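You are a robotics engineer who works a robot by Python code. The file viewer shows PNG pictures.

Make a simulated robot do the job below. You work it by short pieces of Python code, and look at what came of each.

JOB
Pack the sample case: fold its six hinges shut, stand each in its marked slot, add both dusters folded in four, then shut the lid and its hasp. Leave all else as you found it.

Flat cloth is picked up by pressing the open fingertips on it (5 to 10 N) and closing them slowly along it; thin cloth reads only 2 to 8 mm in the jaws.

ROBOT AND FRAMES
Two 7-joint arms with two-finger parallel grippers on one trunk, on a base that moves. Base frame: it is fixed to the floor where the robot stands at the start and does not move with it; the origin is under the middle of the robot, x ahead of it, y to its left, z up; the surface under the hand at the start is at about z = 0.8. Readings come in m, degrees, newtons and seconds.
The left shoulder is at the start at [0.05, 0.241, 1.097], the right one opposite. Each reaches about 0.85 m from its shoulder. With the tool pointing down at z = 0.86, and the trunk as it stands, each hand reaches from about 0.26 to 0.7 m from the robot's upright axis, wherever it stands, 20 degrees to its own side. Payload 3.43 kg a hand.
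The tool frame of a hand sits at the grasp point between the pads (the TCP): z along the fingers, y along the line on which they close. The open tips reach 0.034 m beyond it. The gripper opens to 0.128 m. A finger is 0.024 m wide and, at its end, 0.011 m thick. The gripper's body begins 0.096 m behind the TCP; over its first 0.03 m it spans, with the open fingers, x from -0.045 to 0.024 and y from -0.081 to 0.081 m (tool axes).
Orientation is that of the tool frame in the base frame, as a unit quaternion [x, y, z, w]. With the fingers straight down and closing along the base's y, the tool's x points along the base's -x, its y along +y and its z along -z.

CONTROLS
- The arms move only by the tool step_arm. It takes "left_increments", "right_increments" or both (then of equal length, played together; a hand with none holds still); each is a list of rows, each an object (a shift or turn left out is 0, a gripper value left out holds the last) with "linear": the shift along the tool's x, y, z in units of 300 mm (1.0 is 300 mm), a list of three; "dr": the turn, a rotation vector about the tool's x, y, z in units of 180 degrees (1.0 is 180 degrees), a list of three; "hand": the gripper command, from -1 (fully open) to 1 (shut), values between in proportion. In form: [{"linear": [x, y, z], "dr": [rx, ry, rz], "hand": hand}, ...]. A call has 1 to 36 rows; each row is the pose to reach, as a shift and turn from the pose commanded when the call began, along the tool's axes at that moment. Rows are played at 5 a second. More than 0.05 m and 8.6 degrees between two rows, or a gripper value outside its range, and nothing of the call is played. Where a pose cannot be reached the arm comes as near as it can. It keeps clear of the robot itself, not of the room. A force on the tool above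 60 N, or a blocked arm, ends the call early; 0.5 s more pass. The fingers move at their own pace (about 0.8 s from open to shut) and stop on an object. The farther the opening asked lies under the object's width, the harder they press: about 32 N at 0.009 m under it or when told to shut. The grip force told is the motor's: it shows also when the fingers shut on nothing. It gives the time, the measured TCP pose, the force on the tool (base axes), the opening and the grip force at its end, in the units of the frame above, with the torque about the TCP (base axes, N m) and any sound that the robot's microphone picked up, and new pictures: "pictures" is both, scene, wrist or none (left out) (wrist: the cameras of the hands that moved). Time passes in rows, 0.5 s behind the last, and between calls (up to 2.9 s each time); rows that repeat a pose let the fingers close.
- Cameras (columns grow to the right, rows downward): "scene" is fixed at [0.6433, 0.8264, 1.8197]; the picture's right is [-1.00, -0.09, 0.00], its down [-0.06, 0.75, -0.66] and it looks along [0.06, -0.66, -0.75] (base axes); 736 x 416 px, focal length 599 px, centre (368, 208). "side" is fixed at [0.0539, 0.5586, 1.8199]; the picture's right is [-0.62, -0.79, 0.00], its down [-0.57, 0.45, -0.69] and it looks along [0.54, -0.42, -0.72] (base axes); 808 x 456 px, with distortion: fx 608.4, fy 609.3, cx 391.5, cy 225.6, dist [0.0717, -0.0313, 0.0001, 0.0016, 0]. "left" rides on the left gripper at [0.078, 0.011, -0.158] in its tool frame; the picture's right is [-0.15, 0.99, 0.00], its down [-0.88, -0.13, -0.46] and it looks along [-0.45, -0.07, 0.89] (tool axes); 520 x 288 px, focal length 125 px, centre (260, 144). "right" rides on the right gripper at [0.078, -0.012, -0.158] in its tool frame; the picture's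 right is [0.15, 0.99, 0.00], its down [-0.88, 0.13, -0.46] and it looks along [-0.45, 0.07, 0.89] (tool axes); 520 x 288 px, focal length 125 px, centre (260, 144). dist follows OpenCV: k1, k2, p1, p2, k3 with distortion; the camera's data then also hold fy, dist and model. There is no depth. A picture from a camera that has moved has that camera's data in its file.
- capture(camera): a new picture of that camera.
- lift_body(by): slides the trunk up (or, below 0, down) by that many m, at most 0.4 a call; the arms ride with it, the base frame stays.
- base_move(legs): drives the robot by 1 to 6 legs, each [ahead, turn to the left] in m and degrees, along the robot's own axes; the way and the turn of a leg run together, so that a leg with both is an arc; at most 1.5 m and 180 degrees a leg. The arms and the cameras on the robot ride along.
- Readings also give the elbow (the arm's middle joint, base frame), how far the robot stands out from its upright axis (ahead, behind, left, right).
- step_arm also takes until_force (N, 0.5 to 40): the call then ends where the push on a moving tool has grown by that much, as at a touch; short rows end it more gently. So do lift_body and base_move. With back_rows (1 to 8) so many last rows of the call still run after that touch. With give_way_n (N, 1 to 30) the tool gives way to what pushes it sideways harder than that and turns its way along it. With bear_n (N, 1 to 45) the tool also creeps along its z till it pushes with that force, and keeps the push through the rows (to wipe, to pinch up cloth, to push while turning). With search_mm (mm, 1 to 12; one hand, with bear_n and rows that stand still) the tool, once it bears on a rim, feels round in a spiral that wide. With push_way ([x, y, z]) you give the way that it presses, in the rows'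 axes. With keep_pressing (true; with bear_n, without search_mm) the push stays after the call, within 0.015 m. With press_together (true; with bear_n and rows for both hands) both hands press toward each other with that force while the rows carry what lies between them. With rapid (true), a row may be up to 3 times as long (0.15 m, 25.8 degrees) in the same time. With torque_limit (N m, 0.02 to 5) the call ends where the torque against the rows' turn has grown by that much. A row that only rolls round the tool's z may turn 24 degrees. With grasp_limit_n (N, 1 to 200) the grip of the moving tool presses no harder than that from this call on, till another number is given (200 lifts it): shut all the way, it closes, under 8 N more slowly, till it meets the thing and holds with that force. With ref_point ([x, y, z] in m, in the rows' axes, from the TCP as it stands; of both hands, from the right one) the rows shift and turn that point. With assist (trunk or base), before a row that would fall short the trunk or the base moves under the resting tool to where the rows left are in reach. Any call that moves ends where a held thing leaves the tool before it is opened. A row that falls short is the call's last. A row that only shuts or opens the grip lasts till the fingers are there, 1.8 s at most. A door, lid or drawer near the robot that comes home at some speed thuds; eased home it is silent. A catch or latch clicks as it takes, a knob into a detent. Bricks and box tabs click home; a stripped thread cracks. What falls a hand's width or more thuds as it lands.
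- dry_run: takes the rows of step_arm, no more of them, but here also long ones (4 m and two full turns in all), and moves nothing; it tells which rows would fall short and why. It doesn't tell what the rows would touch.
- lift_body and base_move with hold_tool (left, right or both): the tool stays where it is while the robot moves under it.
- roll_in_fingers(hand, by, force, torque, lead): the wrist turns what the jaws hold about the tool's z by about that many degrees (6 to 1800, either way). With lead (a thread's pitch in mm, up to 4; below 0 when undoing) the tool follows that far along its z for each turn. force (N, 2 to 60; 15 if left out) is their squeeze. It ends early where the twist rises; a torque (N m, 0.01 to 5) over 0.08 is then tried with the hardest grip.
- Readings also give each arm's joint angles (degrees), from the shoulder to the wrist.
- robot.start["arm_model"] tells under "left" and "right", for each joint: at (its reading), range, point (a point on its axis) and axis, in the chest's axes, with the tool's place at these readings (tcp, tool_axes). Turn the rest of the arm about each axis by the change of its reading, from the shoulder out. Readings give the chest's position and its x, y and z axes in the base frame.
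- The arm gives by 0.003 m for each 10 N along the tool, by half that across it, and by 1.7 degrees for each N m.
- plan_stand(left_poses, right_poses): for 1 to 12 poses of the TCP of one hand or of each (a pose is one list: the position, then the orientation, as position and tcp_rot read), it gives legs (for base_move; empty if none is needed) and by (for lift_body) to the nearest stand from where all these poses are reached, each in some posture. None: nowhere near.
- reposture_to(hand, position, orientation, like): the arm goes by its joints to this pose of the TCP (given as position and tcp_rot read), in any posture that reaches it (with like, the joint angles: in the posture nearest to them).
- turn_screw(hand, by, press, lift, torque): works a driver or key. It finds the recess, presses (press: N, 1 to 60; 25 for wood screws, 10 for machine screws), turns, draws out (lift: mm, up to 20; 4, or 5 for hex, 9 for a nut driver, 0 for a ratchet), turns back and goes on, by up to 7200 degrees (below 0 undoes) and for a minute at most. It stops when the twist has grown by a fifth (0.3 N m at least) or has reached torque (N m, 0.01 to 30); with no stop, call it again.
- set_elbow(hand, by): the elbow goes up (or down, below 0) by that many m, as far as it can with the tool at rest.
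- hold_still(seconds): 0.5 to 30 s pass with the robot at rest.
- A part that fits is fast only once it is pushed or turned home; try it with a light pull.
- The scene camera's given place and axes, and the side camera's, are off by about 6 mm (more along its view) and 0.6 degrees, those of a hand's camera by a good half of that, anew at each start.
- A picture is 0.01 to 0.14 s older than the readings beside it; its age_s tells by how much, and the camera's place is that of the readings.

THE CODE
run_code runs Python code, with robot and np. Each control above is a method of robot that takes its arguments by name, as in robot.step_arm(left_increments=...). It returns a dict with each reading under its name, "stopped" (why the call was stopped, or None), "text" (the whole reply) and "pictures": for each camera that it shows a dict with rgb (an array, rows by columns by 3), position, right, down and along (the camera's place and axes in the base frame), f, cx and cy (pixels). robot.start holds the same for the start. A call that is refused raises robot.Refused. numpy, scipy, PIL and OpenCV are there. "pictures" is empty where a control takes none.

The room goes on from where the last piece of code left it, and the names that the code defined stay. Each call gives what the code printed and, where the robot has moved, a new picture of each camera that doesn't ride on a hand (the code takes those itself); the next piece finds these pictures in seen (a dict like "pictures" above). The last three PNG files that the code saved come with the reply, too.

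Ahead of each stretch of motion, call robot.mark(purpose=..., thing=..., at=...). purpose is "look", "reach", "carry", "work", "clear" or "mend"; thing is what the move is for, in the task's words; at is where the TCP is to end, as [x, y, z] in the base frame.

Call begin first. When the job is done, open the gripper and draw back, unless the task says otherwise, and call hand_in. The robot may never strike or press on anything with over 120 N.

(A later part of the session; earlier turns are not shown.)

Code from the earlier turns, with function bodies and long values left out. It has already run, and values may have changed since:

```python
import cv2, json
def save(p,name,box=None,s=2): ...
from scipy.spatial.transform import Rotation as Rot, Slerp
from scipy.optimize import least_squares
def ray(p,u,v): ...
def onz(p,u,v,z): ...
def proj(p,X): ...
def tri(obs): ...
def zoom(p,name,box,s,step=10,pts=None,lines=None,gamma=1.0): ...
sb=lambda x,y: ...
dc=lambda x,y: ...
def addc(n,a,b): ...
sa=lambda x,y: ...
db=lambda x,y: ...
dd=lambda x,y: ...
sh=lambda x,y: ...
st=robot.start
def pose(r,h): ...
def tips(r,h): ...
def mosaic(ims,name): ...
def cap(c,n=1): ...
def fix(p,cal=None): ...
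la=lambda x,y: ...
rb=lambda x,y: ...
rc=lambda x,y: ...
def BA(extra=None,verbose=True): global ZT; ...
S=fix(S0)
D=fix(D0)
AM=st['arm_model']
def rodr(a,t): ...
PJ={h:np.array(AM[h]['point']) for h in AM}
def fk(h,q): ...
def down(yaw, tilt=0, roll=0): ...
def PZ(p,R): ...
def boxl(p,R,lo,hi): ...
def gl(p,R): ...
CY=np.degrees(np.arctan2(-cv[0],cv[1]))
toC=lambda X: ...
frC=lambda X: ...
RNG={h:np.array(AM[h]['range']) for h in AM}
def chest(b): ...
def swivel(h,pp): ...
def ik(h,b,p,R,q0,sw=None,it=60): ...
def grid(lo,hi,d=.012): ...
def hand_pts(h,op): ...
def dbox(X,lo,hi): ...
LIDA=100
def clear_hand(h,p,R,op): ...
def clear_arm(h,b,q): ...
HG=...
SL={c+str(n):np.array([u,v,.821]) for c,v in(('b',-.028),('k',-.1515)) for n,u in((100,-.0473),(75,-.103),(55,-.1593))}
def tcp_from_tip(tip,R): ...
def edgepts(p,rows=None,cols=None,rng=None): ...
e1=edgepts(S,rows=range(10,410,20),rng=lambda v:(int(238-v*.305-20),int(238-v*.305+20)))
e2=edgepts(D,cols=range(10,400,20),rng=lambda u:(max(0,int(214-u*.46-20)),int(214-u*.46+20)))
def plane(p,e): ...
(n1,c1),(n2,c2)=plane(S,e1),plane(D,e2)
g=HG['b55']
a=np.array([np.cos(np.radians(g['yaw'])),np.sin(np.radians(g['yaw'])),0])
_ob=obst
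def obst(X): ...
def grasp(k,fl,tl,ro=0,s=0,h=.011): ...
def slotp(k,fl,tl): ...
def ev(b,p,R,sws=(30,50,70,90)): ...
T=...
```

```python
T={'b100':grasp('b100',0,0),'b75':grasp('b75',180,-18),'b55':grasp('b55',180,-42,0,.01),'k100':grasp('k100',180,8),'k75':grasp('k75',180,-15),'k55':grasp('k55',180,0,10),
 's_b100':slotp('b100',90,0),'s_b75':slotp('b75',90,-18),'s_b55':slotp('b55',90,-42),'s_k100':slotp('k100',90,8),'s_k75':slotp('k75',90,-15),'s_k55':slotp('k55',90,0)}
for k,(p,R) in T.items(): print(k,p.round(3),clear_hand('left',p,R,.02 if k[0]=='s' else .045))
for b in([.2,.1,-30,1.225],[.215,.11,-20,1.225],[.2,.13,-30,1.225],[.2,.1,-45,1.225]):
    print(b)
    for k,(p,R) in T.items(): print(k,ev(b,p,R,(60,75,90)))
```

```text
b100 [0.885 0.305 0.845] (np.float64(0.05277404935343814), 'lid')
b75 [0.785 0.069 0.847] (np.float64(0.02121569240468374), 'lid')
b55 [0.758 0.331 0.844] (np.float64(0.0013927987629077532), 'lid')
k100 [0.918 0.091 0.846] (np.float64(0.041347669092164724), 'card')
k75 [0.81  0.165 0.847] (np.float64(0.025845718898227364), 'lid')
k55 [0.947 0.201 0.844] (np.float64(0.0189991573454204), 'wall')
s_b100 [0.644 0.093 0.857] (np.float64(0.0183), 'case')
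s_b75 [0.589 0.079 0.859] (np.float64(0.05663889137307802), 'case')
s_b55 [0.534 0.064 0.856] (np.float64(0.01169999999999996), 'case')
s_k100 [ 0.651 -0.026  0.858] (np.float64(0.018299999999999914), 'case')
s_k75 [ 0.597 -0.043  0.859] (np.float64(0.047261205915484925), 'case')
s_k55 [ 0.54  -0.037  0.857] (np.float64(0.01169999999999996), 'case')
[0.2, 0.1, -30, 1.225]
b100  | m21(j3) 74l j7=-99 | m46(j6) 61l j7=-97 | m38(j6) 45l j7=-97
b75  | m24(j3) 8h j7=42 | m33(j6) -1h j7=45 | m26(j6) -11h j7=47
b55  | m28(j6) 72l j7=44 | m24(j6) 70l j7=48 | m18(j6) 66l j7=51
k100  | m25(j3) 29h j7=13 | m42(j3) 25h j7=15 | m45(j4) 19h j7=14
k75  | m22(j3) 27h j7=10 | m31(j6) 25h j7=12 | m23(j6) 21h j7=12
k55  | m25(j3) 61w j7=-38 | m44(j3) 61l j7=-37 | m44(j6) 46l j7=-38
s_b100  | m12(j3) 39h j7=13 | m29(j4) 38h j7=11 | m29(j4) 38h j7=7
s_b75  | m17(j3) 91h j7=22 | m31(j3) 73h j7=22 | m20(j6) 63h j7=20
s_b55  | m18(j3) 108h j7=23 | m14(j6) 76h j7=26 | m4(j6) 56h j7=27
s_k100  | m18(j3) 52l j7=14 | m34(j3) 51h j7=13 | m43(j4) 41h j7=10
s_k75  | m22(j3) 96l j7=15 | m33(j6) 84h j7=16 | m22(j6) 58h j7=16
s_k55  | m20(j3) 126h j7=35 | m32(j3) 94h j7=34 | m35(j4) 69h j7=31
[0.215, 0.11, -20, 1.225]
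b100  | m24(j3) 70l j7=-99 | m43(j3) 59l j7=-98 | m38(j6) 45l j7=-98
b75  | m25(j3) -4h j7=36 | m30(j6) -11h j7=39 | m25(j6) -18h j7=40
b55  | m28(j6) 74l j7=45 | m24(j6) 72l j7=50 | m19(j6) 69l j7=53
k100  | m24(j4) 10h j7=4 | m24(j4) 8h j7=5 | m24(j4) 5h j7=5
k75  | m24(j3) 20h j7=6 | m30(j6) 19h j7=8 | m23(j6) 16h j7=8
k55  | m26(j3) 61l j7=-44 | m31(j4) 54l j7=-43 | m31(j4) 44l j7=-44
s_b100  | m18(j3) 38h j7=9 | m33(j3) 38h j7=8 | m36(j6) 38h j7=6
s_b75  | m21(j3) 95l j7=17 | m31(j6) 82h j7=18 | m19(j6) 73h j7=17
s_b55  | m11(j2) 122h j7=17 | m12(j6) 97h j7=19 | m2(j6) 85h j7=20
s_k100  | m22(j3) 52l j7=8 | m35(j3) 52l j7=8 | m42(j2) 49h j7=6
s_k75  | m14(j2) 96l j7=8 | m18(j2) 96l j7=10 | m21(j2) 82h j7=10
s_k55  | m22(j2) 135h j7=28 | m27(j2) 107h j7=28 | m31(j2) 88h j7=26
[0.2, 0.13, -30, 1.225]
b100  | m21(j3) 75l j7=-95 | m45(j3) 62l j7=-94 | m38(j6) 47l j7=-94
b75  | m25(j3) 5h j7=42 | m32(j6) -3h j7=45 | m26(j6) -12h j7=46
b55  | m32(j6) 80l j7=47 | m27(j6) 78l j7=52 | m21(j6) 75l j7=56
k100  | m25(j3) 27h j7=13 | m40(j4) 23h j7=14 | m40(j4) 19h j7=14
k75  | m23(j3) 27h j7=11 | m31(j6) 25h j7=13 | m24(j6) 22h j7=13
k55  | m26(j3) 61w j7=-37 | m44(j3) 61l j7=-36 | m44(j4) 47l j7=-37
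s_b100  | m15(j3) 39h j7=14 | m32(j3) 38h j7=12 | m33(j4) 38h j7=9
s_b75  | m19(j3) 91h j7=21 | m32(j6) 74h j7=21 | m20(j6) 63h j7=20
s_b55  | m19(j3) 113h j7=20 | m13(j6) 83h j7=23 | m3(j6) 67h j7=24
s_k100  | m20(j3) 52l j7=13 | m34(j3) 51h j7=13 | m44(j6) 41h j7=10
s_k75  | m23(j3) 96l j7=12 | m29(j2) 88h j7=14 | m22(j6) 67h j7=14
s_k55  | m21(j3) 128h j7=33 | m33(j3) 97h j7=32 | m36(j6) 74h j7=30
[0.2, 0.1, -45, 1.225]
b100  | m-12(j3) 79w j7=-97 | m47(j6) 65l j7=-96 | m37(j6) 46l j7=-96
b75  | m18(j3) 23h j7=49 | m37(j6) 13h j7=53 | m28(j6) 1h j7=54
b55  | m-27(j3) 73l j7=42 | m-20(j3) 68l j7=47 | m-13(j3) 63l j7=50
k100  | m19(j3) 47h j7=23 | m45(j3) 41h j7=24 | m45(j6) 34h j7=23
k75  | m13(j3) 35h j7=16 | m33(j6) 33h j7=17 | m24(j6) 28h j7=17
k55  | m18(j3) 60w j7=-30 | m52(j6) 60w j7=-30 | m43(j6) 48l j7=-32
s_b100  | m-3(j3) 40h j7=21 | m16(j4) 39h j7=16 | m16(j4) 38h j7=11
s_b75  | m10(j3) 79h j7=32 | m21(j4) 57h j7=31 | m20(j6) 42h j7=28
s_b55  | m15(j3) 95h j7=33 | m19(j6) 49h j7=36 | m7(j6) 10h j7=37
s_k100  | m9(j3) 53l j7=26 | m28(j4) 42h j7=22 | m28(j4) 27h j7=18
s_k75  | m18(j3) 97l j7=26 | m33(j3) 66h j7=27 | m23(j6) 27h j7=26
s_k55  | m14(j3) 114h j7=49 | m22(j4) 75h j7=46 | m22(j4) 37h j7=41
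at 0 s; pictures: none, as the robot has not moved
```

```python
cur=st
def upd(r,show=True):
    global cur
    if 'left_position' in r: cur=r
    if show:
        if r['stopped']: print('STOPPED:',r['stopped'])
        extra=[l for l in r['text'].split('\n') if not l.startswith(('left_','right_','time_s','trunk travel','robot x','stands out','chest '))]
        if extra: print(extra)
    return r
def status(hs=('left',)):
    for h in hs:
        print(h,cur[h+'_position'],'F',cur[h+'_ft_force'],'T',cur[h+'_torque'],'op',cur[h+'_opening'],'grip',cur[h+'_grasp_force'],'q',cur[h+'_joint angles'],'sw %.0f'%swivel(h,fk(h,cur[h+'_joint angles'])[2]))
    print('t',cur['time_s'],'base',cur['robot x, y, heading'],'chest',cur['chest position'])
def base():
    c=cur['chest position']; a=cur['chest axes'][0]; return [c[0],c[1],np.degrees(np.arctan2(a[1],a[0])),c[2]]
HV=lambda op:float(np.clip(1-2*op/.128,-1,1))
def mkpath(start,wps,v=.04,w=7.,blend=.05,n=None,ease=2.0):
    # start=(p,R,op); wps=[(p,R,op or None)]; corners blended; returns list of (p,R,op)
    W=[(np.array(start[0],float),start[1],start[2])]
    for p,R,op in wps: W.append((np.array(p,float),R if R is not None else W[-1][1],op if op is not None else W[-1][2]))
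    cost=[max(np.linalg.norm(b[0]-a[0])/v,np.degrees((a[1].inv()*b[1]).magnitude())/w,1e-3) for a,b in zip(W,W[1:])]
    s=np.concatenate([[0],np.cumsum(cost)]); sl=Slerp(s,Rot.concatenate([x[1] for x in W]))
    Pm=np.array([x[0] for x in W]); O=[x[2] for x in W]
    lin=lambda t:(np.array([np.interp(t,s,Pm[:,i]) for i in range(3)]),sl(np.clip(t,0,s[-1])))
    def at(t):
        for i in range(1,len(W)-1):
            r=min(blend/v,cost[i-1]/2,cost[i]/2)
            if abs(t-s[i])<r:
                u=(t-s[i]+r)/(2*r); a,b,c=lin(s[i]-r),lin(s[i]),lin(s[i]+r)
                mix=lambda A,B:A*Rot.from_rotvec((A.inv()*B).as_rotvec()*u)
                return (1-u)**2*a[0]+2*u*(1-u)*b[0]+u*u*c[0],mix(mix(a[1],b[1]),mix(b[1],c[1]))
        return lin(t)
    N=n or int(np.ceil(s[-1]+ease)); N=max(N,1)
    k=np.arange(N)+.5; vel=np.minimum(1,np.minimum(k,N-k)/max(ease,1e-6)); ts=np.cumsum(vel)/vel.sum()*s[-1]
    return [(*at(t),np.interp(t,s,O)) for t in ts]
OPC={'left':.128,'right':.128}
def here(h): return (*pose(cur,h),OPC[h])
def rows_of(h,path,ref=None):
    p0,R0=ref or pose(cur,h)
    return [{'linear':(R0.inv().apply(p-p0)/.3).tolist(),'dr':((R0.inv()*R).as_rotvec()/np.pi).tolist(),'hand':HV(op)} for p,R,op in path]
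def check(h,path,b=None,q=None,sw=None,verbose=True):
    b=b or base(); q=np.array(cur[h+'_joint angles'] if q is None else q,float); mh=(9,);ma=(9,);mm=(999,);me=0
    for i,(p,R,op) in enumerate(path):
        q,e=ik(h,b,p,R,q,sw); me=max(me,e)
        mh=min(mh,(*clear_hand(h,p,R,op),i)); ma=min(ma,(*clear_arm(h,b,q),i))
        m=np.minimum(q-RNG[h][:,0],RNG[h][:,1]-q); mm=min(mm,(m.min(),m.argmin()+1,i))
    if verbose: print(h,'n',len(path),'hand %.3f %s @%d'%mh,'| arm %.3f %s @%d'%ma,'| joint %.0f j%d @%d'%mm,'| err %.4f'%me,'q',q.round(0),'sw %.0f'%swivel(h,fk(h,q)[2]))
    return q
def dry(**ps):
    n=max(len(p) for p in ps.values()); ix=np.unique(np.linspace(0,n-1,min(n,36)).astype(int))
    print('dry:',robot.dry_run(**{h+'_increments':rows_of(h,[p[i] for i in ix]) for h,p in ps.items()})['text'])
def play(left=None,right=None,show=True,**kw):
    ps={h:p for h,p in(('left',left),('right',right)) if p is not None}
    n=len(next(iter(ps.values()))); k=int(np.ceil(n/36)); cuts=np.linspace(0,n,k+1).astype(int)
    for a,b in zip(cuts,cuts[1:]):
        r=upd(robot.step_arm(**{h+'_increments':rows_of(h,p[a:b]) for h,p in ps.items()},**kw),show)
        for h,p in ps.items(): OPC[h]=p[b-1][2]
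        if r['stopped']: break
    return r
def legs_end(b,legs):
    x,y,t=b[0],b[1],np.radians(b[2]); tr=[]
    for d,a in legs:
        for i in range(50):
            t+=np.radians(a)/100; x+=d/50*np.cos(t); y+=d/50*np.sin(t); t+=np.radians(a)/100; tr.append((x,y,np.degrees(t)))
    return np.array(tr)
goal=np.array([.205,.11,-38])
b0=[-.0026,.0002,.2]
sol=least_squares(lambda z:(legs_end(b0,[[z[0],z[1]],[z[2],goal[2]-b0[2]-z[1]]])[-1]-goal)[:2].tolist()+[.001*(z[0]-.08)],[.1,50,.15],x_scale=[.01,1,.01])
LEGS=[[sol.x[0],sol.x[1]],[sol.x[2],goal[2]-b0[2]-sol.x[1]]]; print(LEGS)
tr=legs_end(b0,LEGS); print(tr[::10].round(3))
# left hand pose before the drive so that it arrives above the large brass hinge
Rz=Rot.from_euler('z',-goal[2],degrees=True)
pw=np.array([.80,.33,1.13]); loc=Rz.apply(pw-[goal[0],goal[1],0])-[0,0,.128]; print(loc)
path=mkpath(here('left'),[(loc,down(51.5+38),.07)])
check('left',path); dry(left=path)
```

```text
[[np.float64(0.08), np.float64(81.81280420383068)], [np.float64(0.19864126977604513), np.float64(-120.01280420383068)]]
[[-1.0000e-03  0.0000e+00  1.8360e+00]
 [ 1.5000e-02  3.0000e-03  1.8199e+01]
 [ 2.9000e-02  1.0000e-02  3.4561e+01]
 [ 4.1000e-02  2.1000e-02  5.0924e+01]
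 [ 4.9000e-02  3.5000e-02  6.7286e+01]
 [ 5.3000e-02  5.2000e-02  7.9613e+01]
 [ 6.8000e-02  8.9000e-02  5.5610e+01]
 [ 9.7000e-02  1.1600e-01  3.1607e+01]
 [ 1.3400e-01  1.2900e-01  7.6050e+00]
 [ 1.7300e-01  1.2600e-01 -1.6398e+01]]
[0.33342087 0.53968094 1.002     ]
left n 15 hand 0.120 case @0 | arm 0.280 lid @0 | joint -2 j6 @14 | err 0.0000 q [ 130.   91. -103.   97.  -87.  117.  -84.] sw 109
dry: left hand would fall short: row 14, 15 (row 14: joint 6 at its end (1 is at the shoulder); short by 0.01 m and 4.0 degrees; another posture of the arm reaches the last pose; with assist the robot looks for a place from which the rows are in reach)
at 0 s; pictures: scene, side
```

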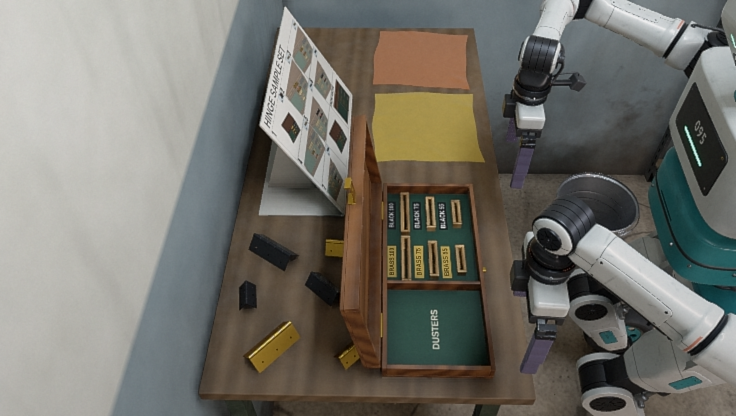

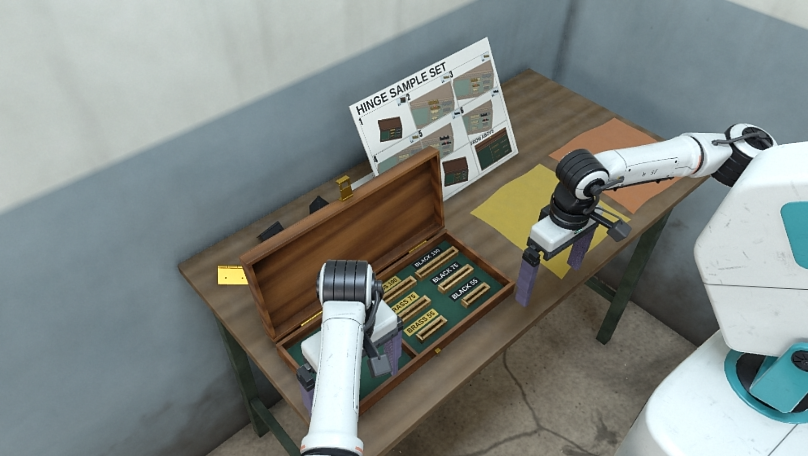

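```python
sol=least_squares(lambda z:(legs_end(b0,[[.03,z[0]],[z[1],0],[.02,goal[2]-b0[2]-z[0]]])[-1]-goal)[:2],[30,.2],x_scale=[1,.01])
LEGS=[[.03,float(sol.x[0])],[float(sol.x[1]),0],[.02,float(goal[2]-b0[2]-sol.x[0])]]; print(LEGS)
robot.mark(purpose='reach',thing='brass 100 hinge',at=[.885,.305,.845])
upd(robot.lift_body(by=.128)); status()
b=base()
pt=np.array([loc[0],loc[1],1.13]); Rt=down(51.5+38)
q,e=ik('left',b,pt,Rt,cur['left_joint angles'],66); print(q.round(0),e)
upd(robot.reposture_to(hand='left',position=pt.tolist(),orientation=Rt.as_quat().tolist(),like=q.tolist())); status(('left','right'))
print(cur['stands out'])
```

```text
[[0.03, 32.33329866501065], [0.19032138828411765, 0], [0.02, -70.53329866501065]]
left [0.4488, 0.3227, 1.1129] F [1.2, -1.2, 0.8] T [0.22, 0.21, 0.04] op 0.1279 grip 0.1 q [117.8, 59.0, -103.5, 99.2, -74.4, 98.0, -140.3] sw 86
t 2.2 base [-0.0026, 0.0002, 0.2] chest [0.0003, -0.0, 1.2237]
[ 193.   59. -196.   97.  -60.   86.  -93.] 3.229317564799883e-05
left [0.3337, 0.5402, 1.13] F [0.2, -1.3, 1.9] T [0.22, -0.12, 0.02] op 0.1279 grip 0.0 q [10.7, 123.9, -17.5, 96.3, -56.9, 82.8, -94.8] sw 62
right [0.4288, -0.0998, 1.0792] F [0.0, -0.3, -0.5] T [-0.12, 0.02, -0.15] op 0.1279 grip 0.0 q [101.1, 30.1, -87.2, 102.3, -78.8, 96.1, -107.0] sw 88
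t 6.4 base [-0.0026, 0.0002, 0.2] chest [0.0001, 0.0001, 1.2251]
[0.47, 0.28, 0.59, 0.44]
at 6 s; pictures: scene, side
```

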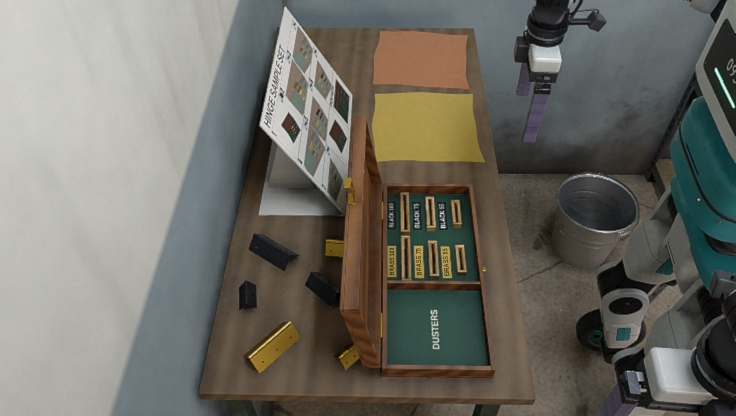

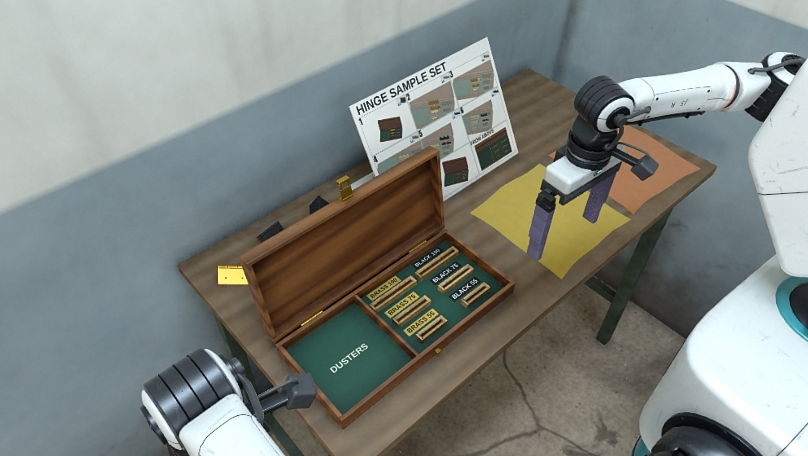

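```python
S1=cap('scene',10); D1=cap('side',10); L1=cap('left',6); R1=cap('right',6); r1=cur
def flipq(q): 
    q=np.array(q,float); z=q.copy(); z[0]=q[0]-180 if q[0]>50 else q[0]+180; z[1]=180-q[1]; z[2]=q[2]+180 if q[2]<-30 else q[2]-180; return z
b=[.205,.11,-38,1.225]
T['top']=(np.array([.73,.24,1.11]),down(90))
T['top2']=(np.array([.75,.05,1.11]),down(120))
for k,(p,R) in T.items():
    s=k
    for sw in(35,50,65,80):
        q,e=ik('left',b,p,R,[100,50,-100,80,-60,80,0],sw)
        if q[1]>90: q=flipq(q)
        s+=' | %d,%d,%d c%d'%(q[0],q[1],q[2],clear_arm('left',b,q)[0]*1000)
    print(s)
zoom(fix(D1),'a.png',(270,220,530,440),5)
zoom(fix(S1),'b.png',(500,0,736,416),3)
save(L1,'c.png',None,3)
```

```text
b100 | 117,59,-169 c80 | 110,67,-151 c79 | 92,74,-122 c76 | 58,75,-77 c59
b75 | 102,32,-152 c28 | 96,38,-136 c23 | 88,43,-118 c16 | 77,46,-98 c5
b55 | 101,74,-158 c79 | 79,80,-124 c79 | 32,81,-64 c77 | 5,75,-25 c74
k100 | 102,36,-153 c49 | 96,42,-136 c46 | 88,47,-117 c42 | 77,49,-96 c37
k75 | 107,40,-157 c36 | 101,47,-140 c35 | 90,53,-120 c33 | 75,56,-96 c31
k55 | 104,45,-156 c61 | 97,52,-138 c60 | 87,57,-117 c60 | 73,59,-92 c60
s_b100 | 121,32,-162 c40 | 114,43,-150 c40 | 102,53,-133 c39 | 82,60,-108 c39
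s_b75 | 115,15,-151 c95 | 107,25,-140 c95 | 97,34,-127 c76 | 83,40,-110 c55
s_b55 | 103,-3,-147 c138 | 96,4,-136 c126 | 88,12,-125 c84 | 78,17,-112 c46
s_k100 | 115,20,-153 c52 | 108,30,-141 c53 | 98,38,-126 c53 | 83,44,-107 c39
s_k75 | 110,2,-145 c96 | 103,11,-134 c96 | 94,17,-121 c95 | 83,22,-107 c60
s_k55 | 115,4,-145 c154 | 107,14,-136 c142 | 97,22,-124 c106 | 85,28,-110 c68
top | 181,34,-197 c235 | 185,46,-191 c233 | 188,58,-185 c232 | 188,70,-177 c232
top2 | 150,28,-160 c223 | 144,38,-147 c222 | 134,46,-130 c222 | 120,51,-109 c216
at 6 s; pictures: a.png, b.png, c.png
```

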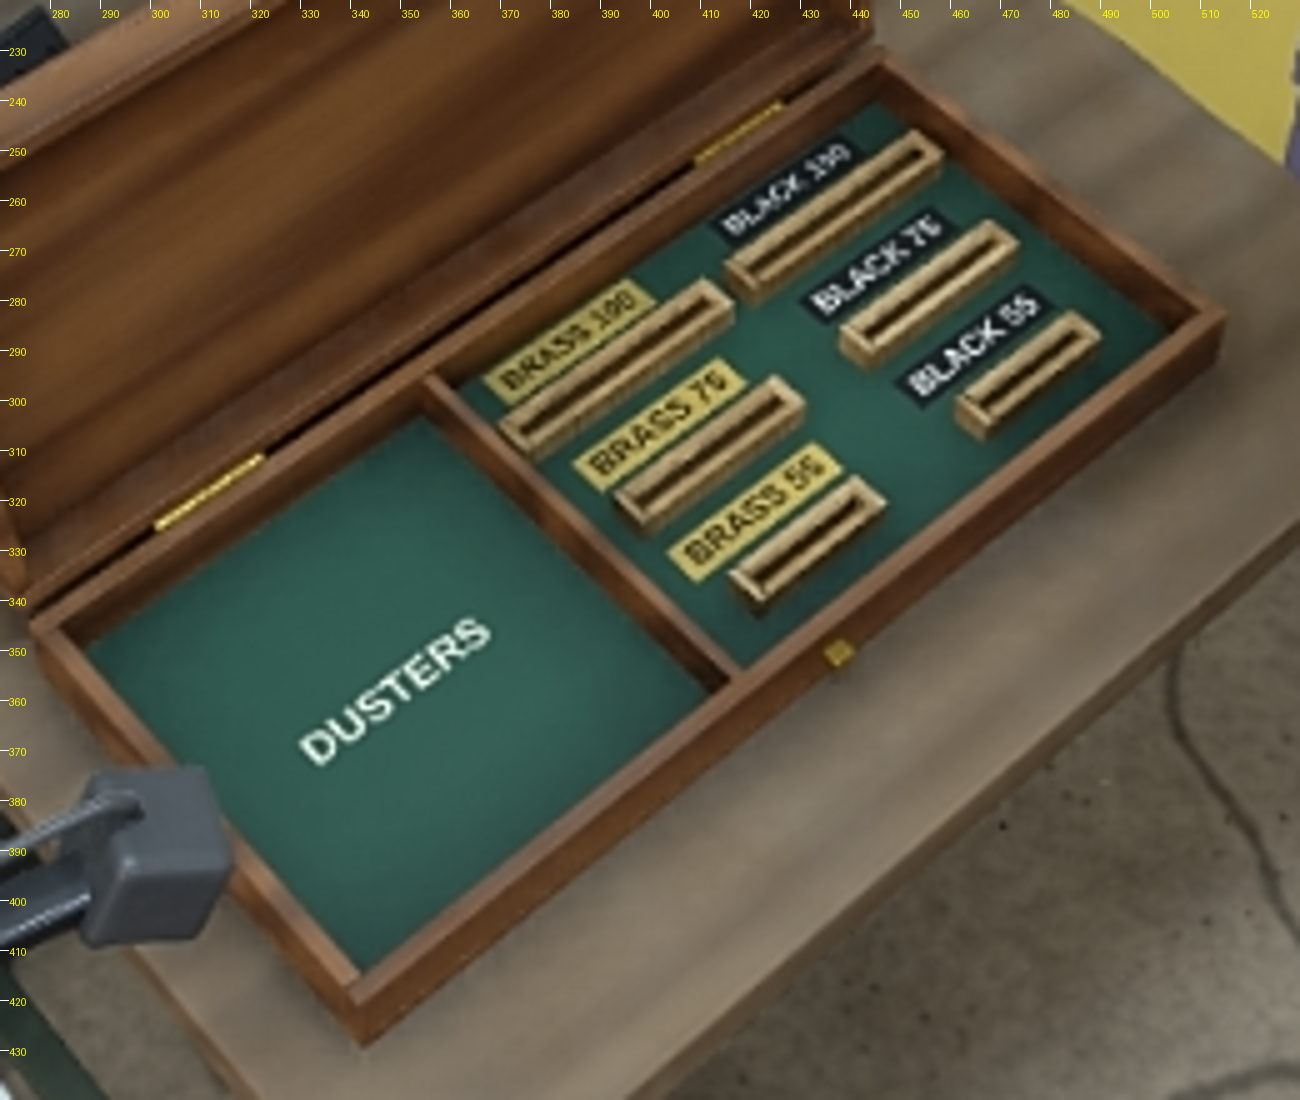

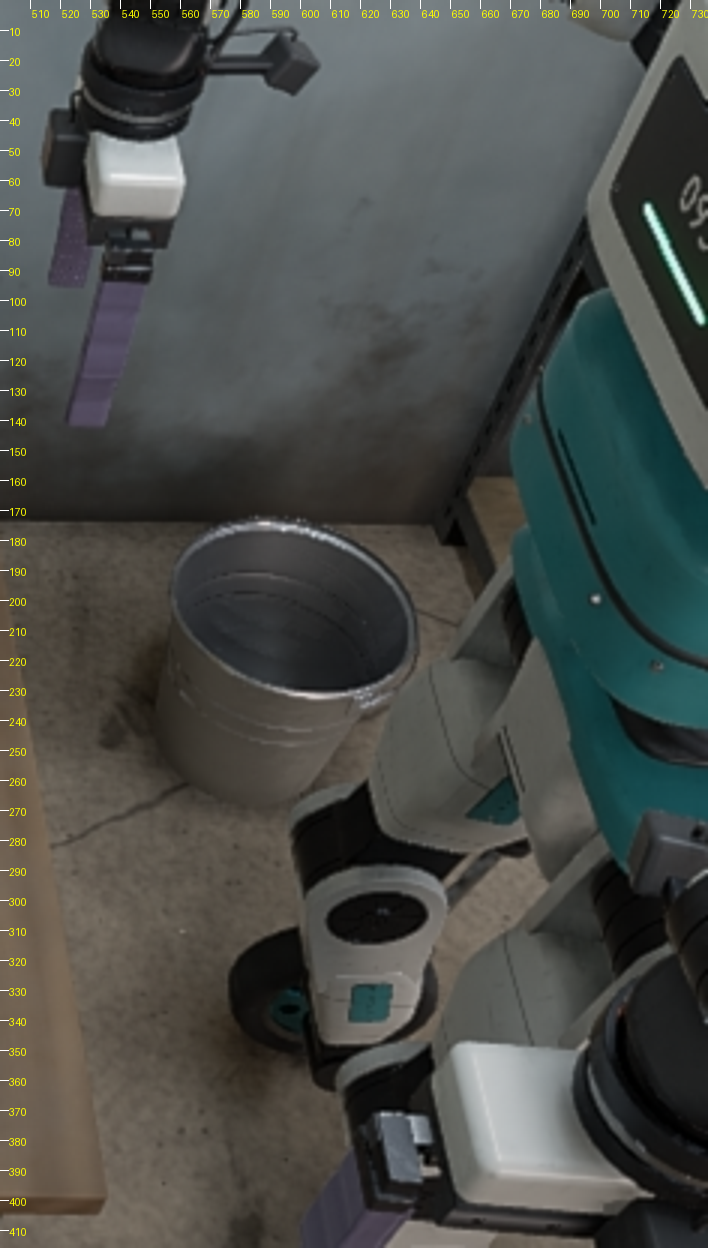

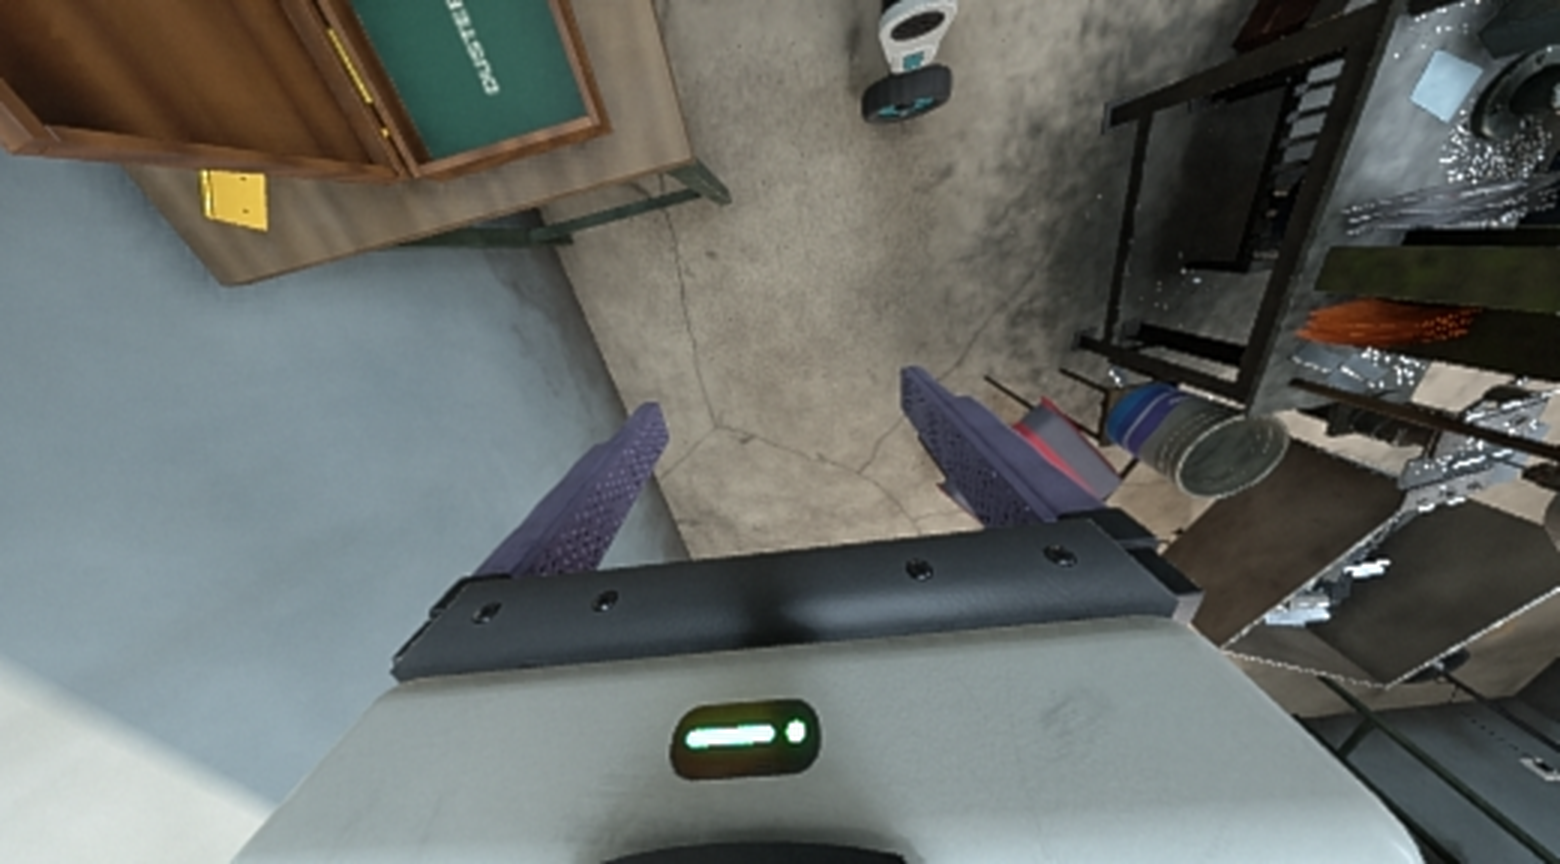

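```python
def ik1(h,b,p,R,sw,q0=None):
    q,e=ik(h,b,p,R,q0 if q0 is not None else [100,50,-100,80,-60,80,0],sw)
    if q[1]>90: q=flipq(q)
    return q,e
def fkw(h,b,q):
    c,Rb=chest(b); P,M,_,_=fk(h,q); return Rb@P+c,Rot.from_matrix(Rb@M)
def jcheck(h,b,q0,q1,op=.128):
    mh=(9,);ma=(9,); out=[]
    for t in np.linspace(0,1,21):
        q=np.array(q0)*(1-t)+np.array(q1)*t; p,R=fkw(h,b,q); out.append(p)
        mh=min(mh,(*clear_hand(h,p,R,op),t)); ma=min(ma,(*clear_arm(h,b,q),t))
    print('joint path hand %.3f %s %.2f'%mh,'arm %.3f %s %.2f'%ma,np.round(out[::4],3).tolist())
b=[.205,.10,-30,1.225]
for ro in(0,8,-8):
    p,R=grasp('b75',180,-18,ro); print(ro,clear_hand('left',p,R,.045),ev(b,p,R,(55,65,75)))
pg,Rg=grasp('b100',0,0)
for zz in(.10,):
  for sw in(60,70):
    q,e=ik1('left',b,pg+[0,0,zz],Rg,sw); print(q.round(0),e); jcheck('left',b,cur['left_joint angles'],q)
    q=check('left',mkpath((pg+[0,0,zz],Rg,.07),[(pg,Rg,.07)]),b,q)
    ps,Rs=slotp('b100',90,0)
    path=mkpath((pg,Rg,.006),[(pg+[0,0,.08],Rg,None),([.83,.24,1.125],down(70),None),([.64,.17,1.125],Rs,None),(ps+[-.02,0,.1],Rs,None),(ps,Rs,None)],blend=.08)
    q=check('left',path,b,q)
```

```text
0 (np.float64(0.02121569240468374), 'lid')  | m18(j3) 12h j7=42 | m29(j3) 7h j7=44 | m34(j6) 0h j7=46
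8 (np.float64(0.016055857967850782), 'card')  | m19(j3) 6h j7=46 | m30(j3) 0h j7=48 | m27(j6) -5h j7=49
-8 (np.float64(0.02307603149402894), 'lid')  | m17(j3) 18h j7=36 | m29(j3) 15h j7=39 | m39(j6) 12h j7=42
[ 116.   61. -141.   72.  -68.   69.  -97.] 1.7951578577432463e-05
joint path hand -0.004 lid 0.65 arm 0.079 wall 1.00 [[0.764, 0.401, 1.13], [0.762, 0.437, 1.049], [0.767, 0.403, 0.962], [0.783, 0.339, 0.907], [0.818, 0.296, 0.897], [0.885, 0.305, 0.945]]
left n 5 hand 0.053 lid @3 | arm 0.079 wall @0 | joint 6 j3 @0 | err 0.0001 q [ 100.   56. -140.   65.  -64.   56. -100.] sw 51
left n 22 hand 0.023 lid @20 | arm 0.039 hasp @21 | joint 0 j3 @21 | err 0.0002 q [ 113.   33. -147.  115.  -89.   43.   15.] sw 47
[ 107.   64. -125.   72.  -77.   74.  -95.] 7.227835314561587e-06
joint path hand 0.013 lid 0.70 arm 0.079 wall 1.00 [[0.764, 0.401, 1.13], [0.766, 0.442, 1.06], [0.774, 0.423, 0.981], [0.793, 0.369, 0.926], [0.828, 0.32, 0.91], [0.885, 0.305, 0.945]]
left n 5 hand 0.053 lid @3 | arm 0.075 lid @4 | joint 21 j3 @3 | err 0.0001 q [  93.   60. -126.   65.  -73.   61.  -98.] sw 60
left n 22 hand 0.023 lid @20 | arm 0.039 hasp @21 | joint 15 j3 @21 | err 0.0001 q [ 102.   43. -132.  115.  -96.   56.   14.] sw 63
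at 6 s; pictures: none, as the robot has not moved
```

```python
for tp in([.885,.305,1.05],[.885,.33,1.03],[.885,.35,1.0],[.885,.33,1.07]):
  for sw in(72,80):
    q,e=ik1('left',b,np.array(tp),Rg,sw); print(tp,sw,q.round(0)); jcheck('left',b,cur['left_joint angles'],q)
    q=check('left',mkpath((np.array(tp),Rg,.128),[(pg+[0,0,.06],Rg,.07),(pg,Rg,.07)]),b,q)
goal=np.array([.205,.10,-30])
sol=least_squares(lambda z:(legs_end(b0,[[.03,z[0]],[z[1],0],[.02,goal[2]-b0[2]-z[0]]])[-1]-goal)[:2],[30,.2],x_scale=[1,.01])
LEGS=[[.03,float(sol.x[0])],[float(sol.x[1]),0],[.02,float(goal[2]-b0[2]-sol.x[0])]]; print(LEGS)
upd(robot.base_move(legs=LEGS)); status(('left','right'))
L2=cap('left',8); R2=cap('right',8); r2=cur
save(L2,'a.png',None,3)
```

```text
[0.885, 0.305, 1.05] 72 [ 125.   62. -133.   71.  -72.   85.  -97.]
joint path hand -0.004 lid 0.65 arm 0.079 wall 1.00 [[0.764, 0.401, 1.13], [0.761, 0.439, 1.067], [0.769, 0.407, 0.999], [0.792, 0.344, 0.965], [0.831, 0.3, 0.979], [0.885, 0.305, 1.05]]
left n 8 hand 0.053 lid @6 | arm 0.079 wall @1 | joint 12 j3 @4 | err 0.0001 q [  97.   58. -135.   65.  -67.   58.  -99.] sw 54
[0.885, 0.305, 1.05] 80 [ 117.   65. -119.   71.  -78.   90.  -95.]
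joint path hand 0.011 lid 0.70 arm 0.078 wall 1.00 [[0.764, 0.401, 1.13], [0.764, 0.442, 1.076], [0.774, 0.421, 1.013], [0.798, 0.367, 0.979], [0.836, 0.319, 0.989], [0.885, 0.305, 1.05]]
left n 8 hand 0.053 lid @6 | arm 0.074 lid @7 | joint 24 j3 @7 | err 0.0001 q [  92.   60. -123.   65.  -74.   62.  -98.] sw 62
[0.885, 0.33, 1.03] 72 [ 125.   65. -134.   71.  -73.   83.  -99.]
joint path hand 0.007 lid 0.70 arm 0.078 wall 1.00 [[0.764, 0.401, 1.13], [0.761, 0.444, 1.067], [0.768, 0.419, 0.997], [0.791, 0.363, 0.959], [0.83, 0.322, 0.966], [0.885, 0.33, 1.03]]
left n 7 hand 0.053 lid @6 | arm 0.078 wall @0 | joint 11 j3 @3 | err 0.0001 q [  98.   58. -135.   65.  -67.   58.  -99.] sw 54
[0.885, 0.33, 1.03] 80 [ 116.   68. -119.   71.  -79.   88.  -98.]
joint path hand 0.029 lid 0.75 arm 0.078 wall 1.00 [[0.764, 0.401, 1.13], [0.764, 0.446, 1.077], [0.773, 0.433, 1.013], [0.797, 0.386, 0.974], [0.835, 0.342, 0.977], [0.885, 0.33, 1.03]]
left n 7 hand 0.053 lid @6 | arm 0.074 lid @6 | joint 24 j3 @6 | err 0.0001 q [  91.   60. -123.   65.  -75.   62.  -98.] sw 62
[0.885, 0.35, 1.0] 72 [ 121.   68. -133.   71.  -75.   81. -101.]
joint path hand 0.027 lid 0.70 arm 0.077 wall 1.00 [[0.764, 0.401, 1.13], [0.762, 0.448, 1.068], [0.769, 0.432, 0.995], [0.791, 0.383, 0.95], [0.83, 0.345, 0.948], [0.885, 0.35, 1.0]]
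left n 7 hand 0.053 lid @5 | arm 0.077 wall @0 | joint 13 j3 @3 | err 0.0001 q [  97.   58. -133.   65.  -68.   58.  -99.] sw 55
[0.885, 0.35, 1.0] 80 [ 110.   71. -117.   71.  -81.   85. -100.]
joint path hand 0.048 lid 0.75 arm 0.077 wall 1.00 [[0.764, 0.401, 1.13], [0.766, 0.45, 1.078], [0.775, 0.445, 1.013], [0.798, 0.406, 0.967], [0.835, 0.365, 0.96], [0.885, 0.35, 1.0]]
left n 7 hand 0.053 lid @5 | arm 0.073 lid @6 | joint 27 j3 @6 | err 0.0001 q [  90.   61. -120.   65.  -76.   63.  -97.] sw 64
[0.885, 0.33, 1.07] 72 [ 131.   63. -138.   69.  -70.   87. -100.]
joint path hand 0.003 lid 0.65 arm 0.078 wall 1.00 [[0.764, 0.401, 1.13], [0.759, 0.442, 1.068], [0.768, 0.411, 1.001], [0.792, 0.351, 0.971], [0.833, 0.313, 0.991], [0.885, 0.33, 1.07]]
left n 8 hand 0.053 lid @7 | arm 0.078 wall @0 | joint 8 j3 @4 | err 0.0001 q [  99.   57. -138.   65.  -65.   57. -100.] sw 52
[0.885, 0.33, 1.07] 80 [ 123.   66. -124.   69.  -77.   92.  -99.]
joint path hand 0.020 lid 0.70 arm 0.078 wall 1.00 [[0.764, 0.401, 1.13], [0.762, 0.445, 1.078], [0.772, 0.427, 1.017], [0.798, 0.375, 0.986], [0.837, 0.333, 1.001], [0.885, 0.33, 1.07]]
left n 8 hand 0.053 lid @7 | arm 0.076 lid @7 | joint 19 j3 @6 | err 0.0001 q [  94.   59. -128.   65.  -72.   60.  -98.] sw 59
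[[0.03, 29.746676391308682], [0.18448650220791823, 0], [0.02, -59.946676391308685]]
left [0.771, 0.4017, 1.1303] F [1.1, -0.2, 0.6] T [0.0, 0.23, -0.05] op 0.1279 grip 0.1 q [11.2, 124.1, -17.8, 96.9, -57.2, 82.5, -94.4] sw 62
right [0.5335, -0.1995, 1.0794] F [-1.2, -0.1, -0.3] T [-0.16, -0.27, -0.12] op 0.1279 grip 0.1 q [101.0, 30.0, -87.1, 102.2, -78.8, 96.1, -107.0] sw 88
t 12.3 base [0.215, 0.0976, -30.4] chest [0.2122, 0.1017, 1.2251]
at 12 s; pictures: scene, side, a.png
```

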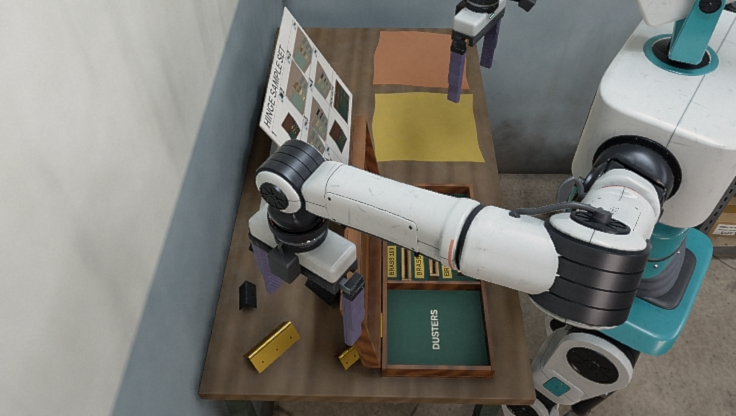

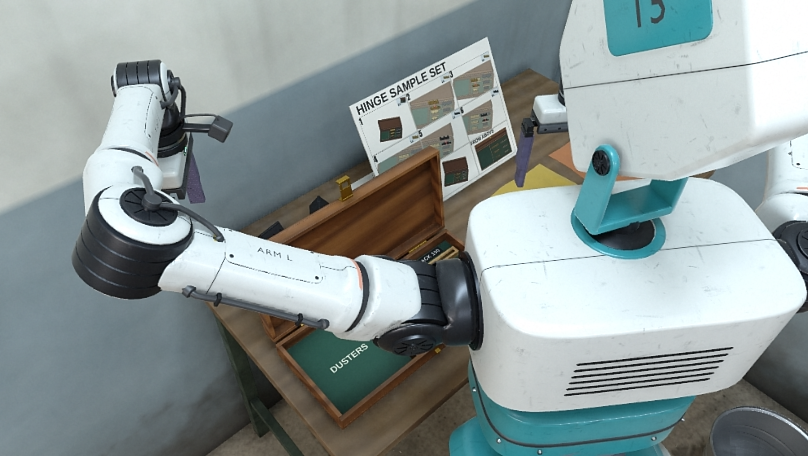

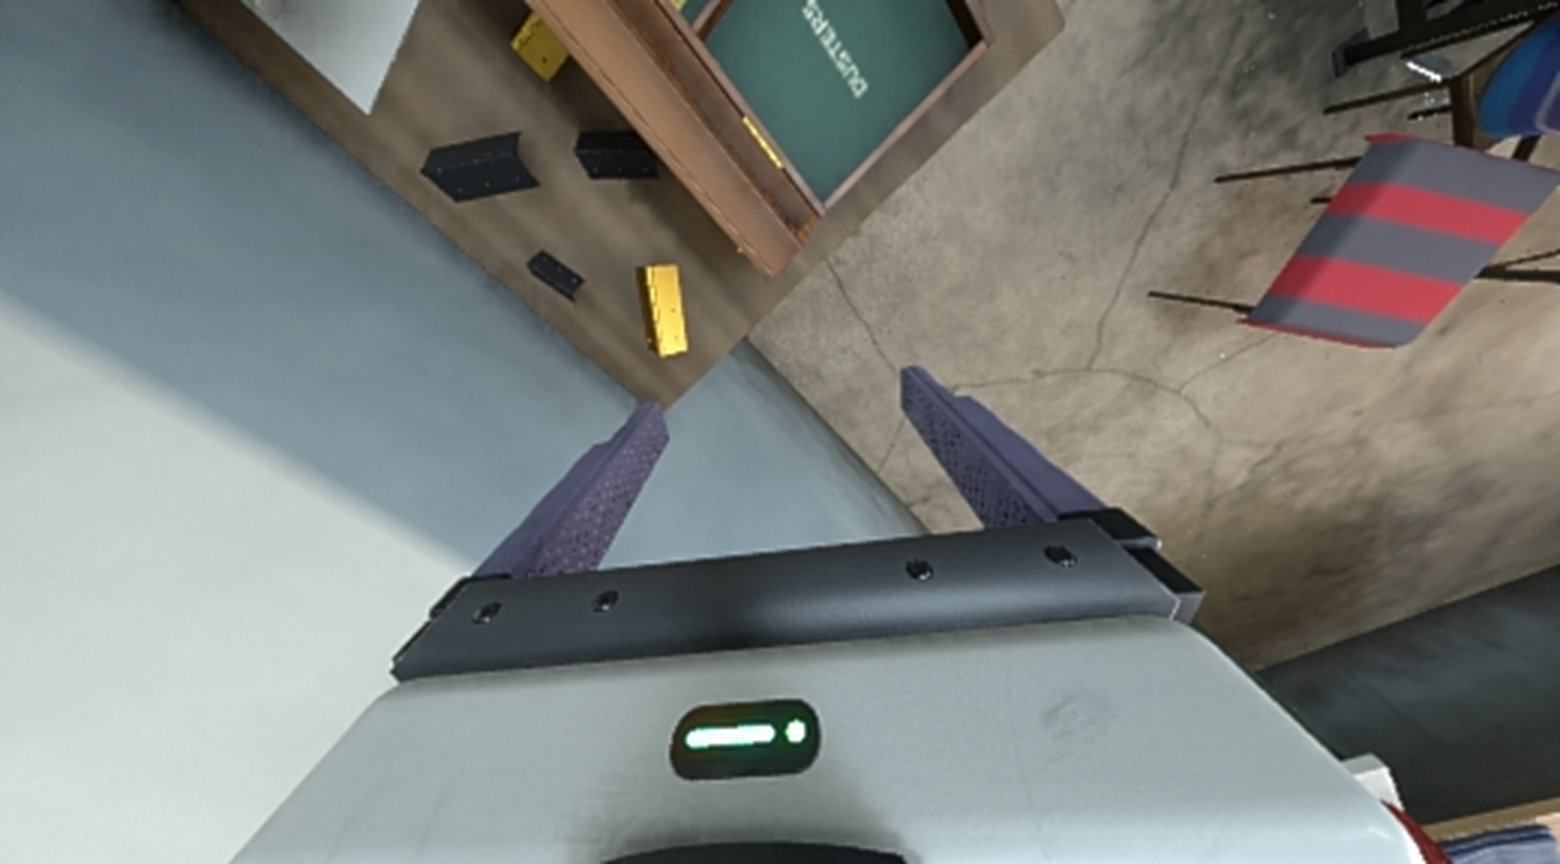

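```python
S2=cap('scene',8); D2=cap('side',8)
b=base(); tp=np.array([.885,.355,.99])
q,e=ik1('left',b,tp,Rg,80); print(q.round(0),e); jcheck('left',b,cur['left_joint angles'],q)
assert e<1e-3 and (q>RNG['left'][:,0]).all() and (q<RNG['left'][:,1]).all()
upd(robot.reposture_to(hand='left',position=tp.tolist(),orientation=Rg.as_quat().tolist(),like=q.tolist())); status()
L3=cap('left',10); S3=cap('scene',8); D3=cap('side',8); r3=cur
def hinge_lines(k,g=None):
    g=g or HG[k]; a=np.array([np.cos(np.radians(g['yaw'])),np.sin(np.radians(g['yaw'])),0]); n=np.array([-a[1],a[0],0]); c=np.array([*g['c'],.801])
    s,hh={.1:(.0242,.030),.075:(.020,.0245),.055:(.017,.0205)}[g['L']]; out=[]
    for e in(1,-1): out.append([c+e*a*g['L']/2+n*s,c+e*a*g['L']/2+[0,0,hh],c+e*a*g['L']/2-n*s])
    for i in range(3): out.append([out[0][i],out[1][i]])
    return out
ALLH=lambda:sum([hinge_lines(k) for k in HG],[])
zoom(fix(L3),'a.png',(130,0,390,170),6,gamma=.7)
zoom(fix(L3),'b.png',(130,0,390,170),6,lines=ALLH(),gamma=.7)
```

```text
[ 110.   72. -117.   73.  -82.   84.  -99.] 2.0314792741519515e-05
joint path hand 0.054 lid 0.75 arm 0.076 wall 1.00 [[0.771, 0.402, 1.13], [0.772, 0.451, 1.078], [0.78, 0.447, 1.014], [0.801, 0.41, 0.967], [0.836, 0.37, 0.956], [0.885, 0.355, 0.99]]
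left [0.8853, 0.3544, 0.9902] F [0.2, -2.7, 0.9] T [0.37, 0.07, -0.07] op 0.1279 grip 0.0 q [106.2, 72.8, -111.9, 73.1, -83.5, 85.2, -99.2] sw 82
t 16.0 base [0.215, 0.0976, -30.4] chest [0.2121, 0.102, 1.2252]
at 16 s; pictures: scene, side, a.png, b.png
```

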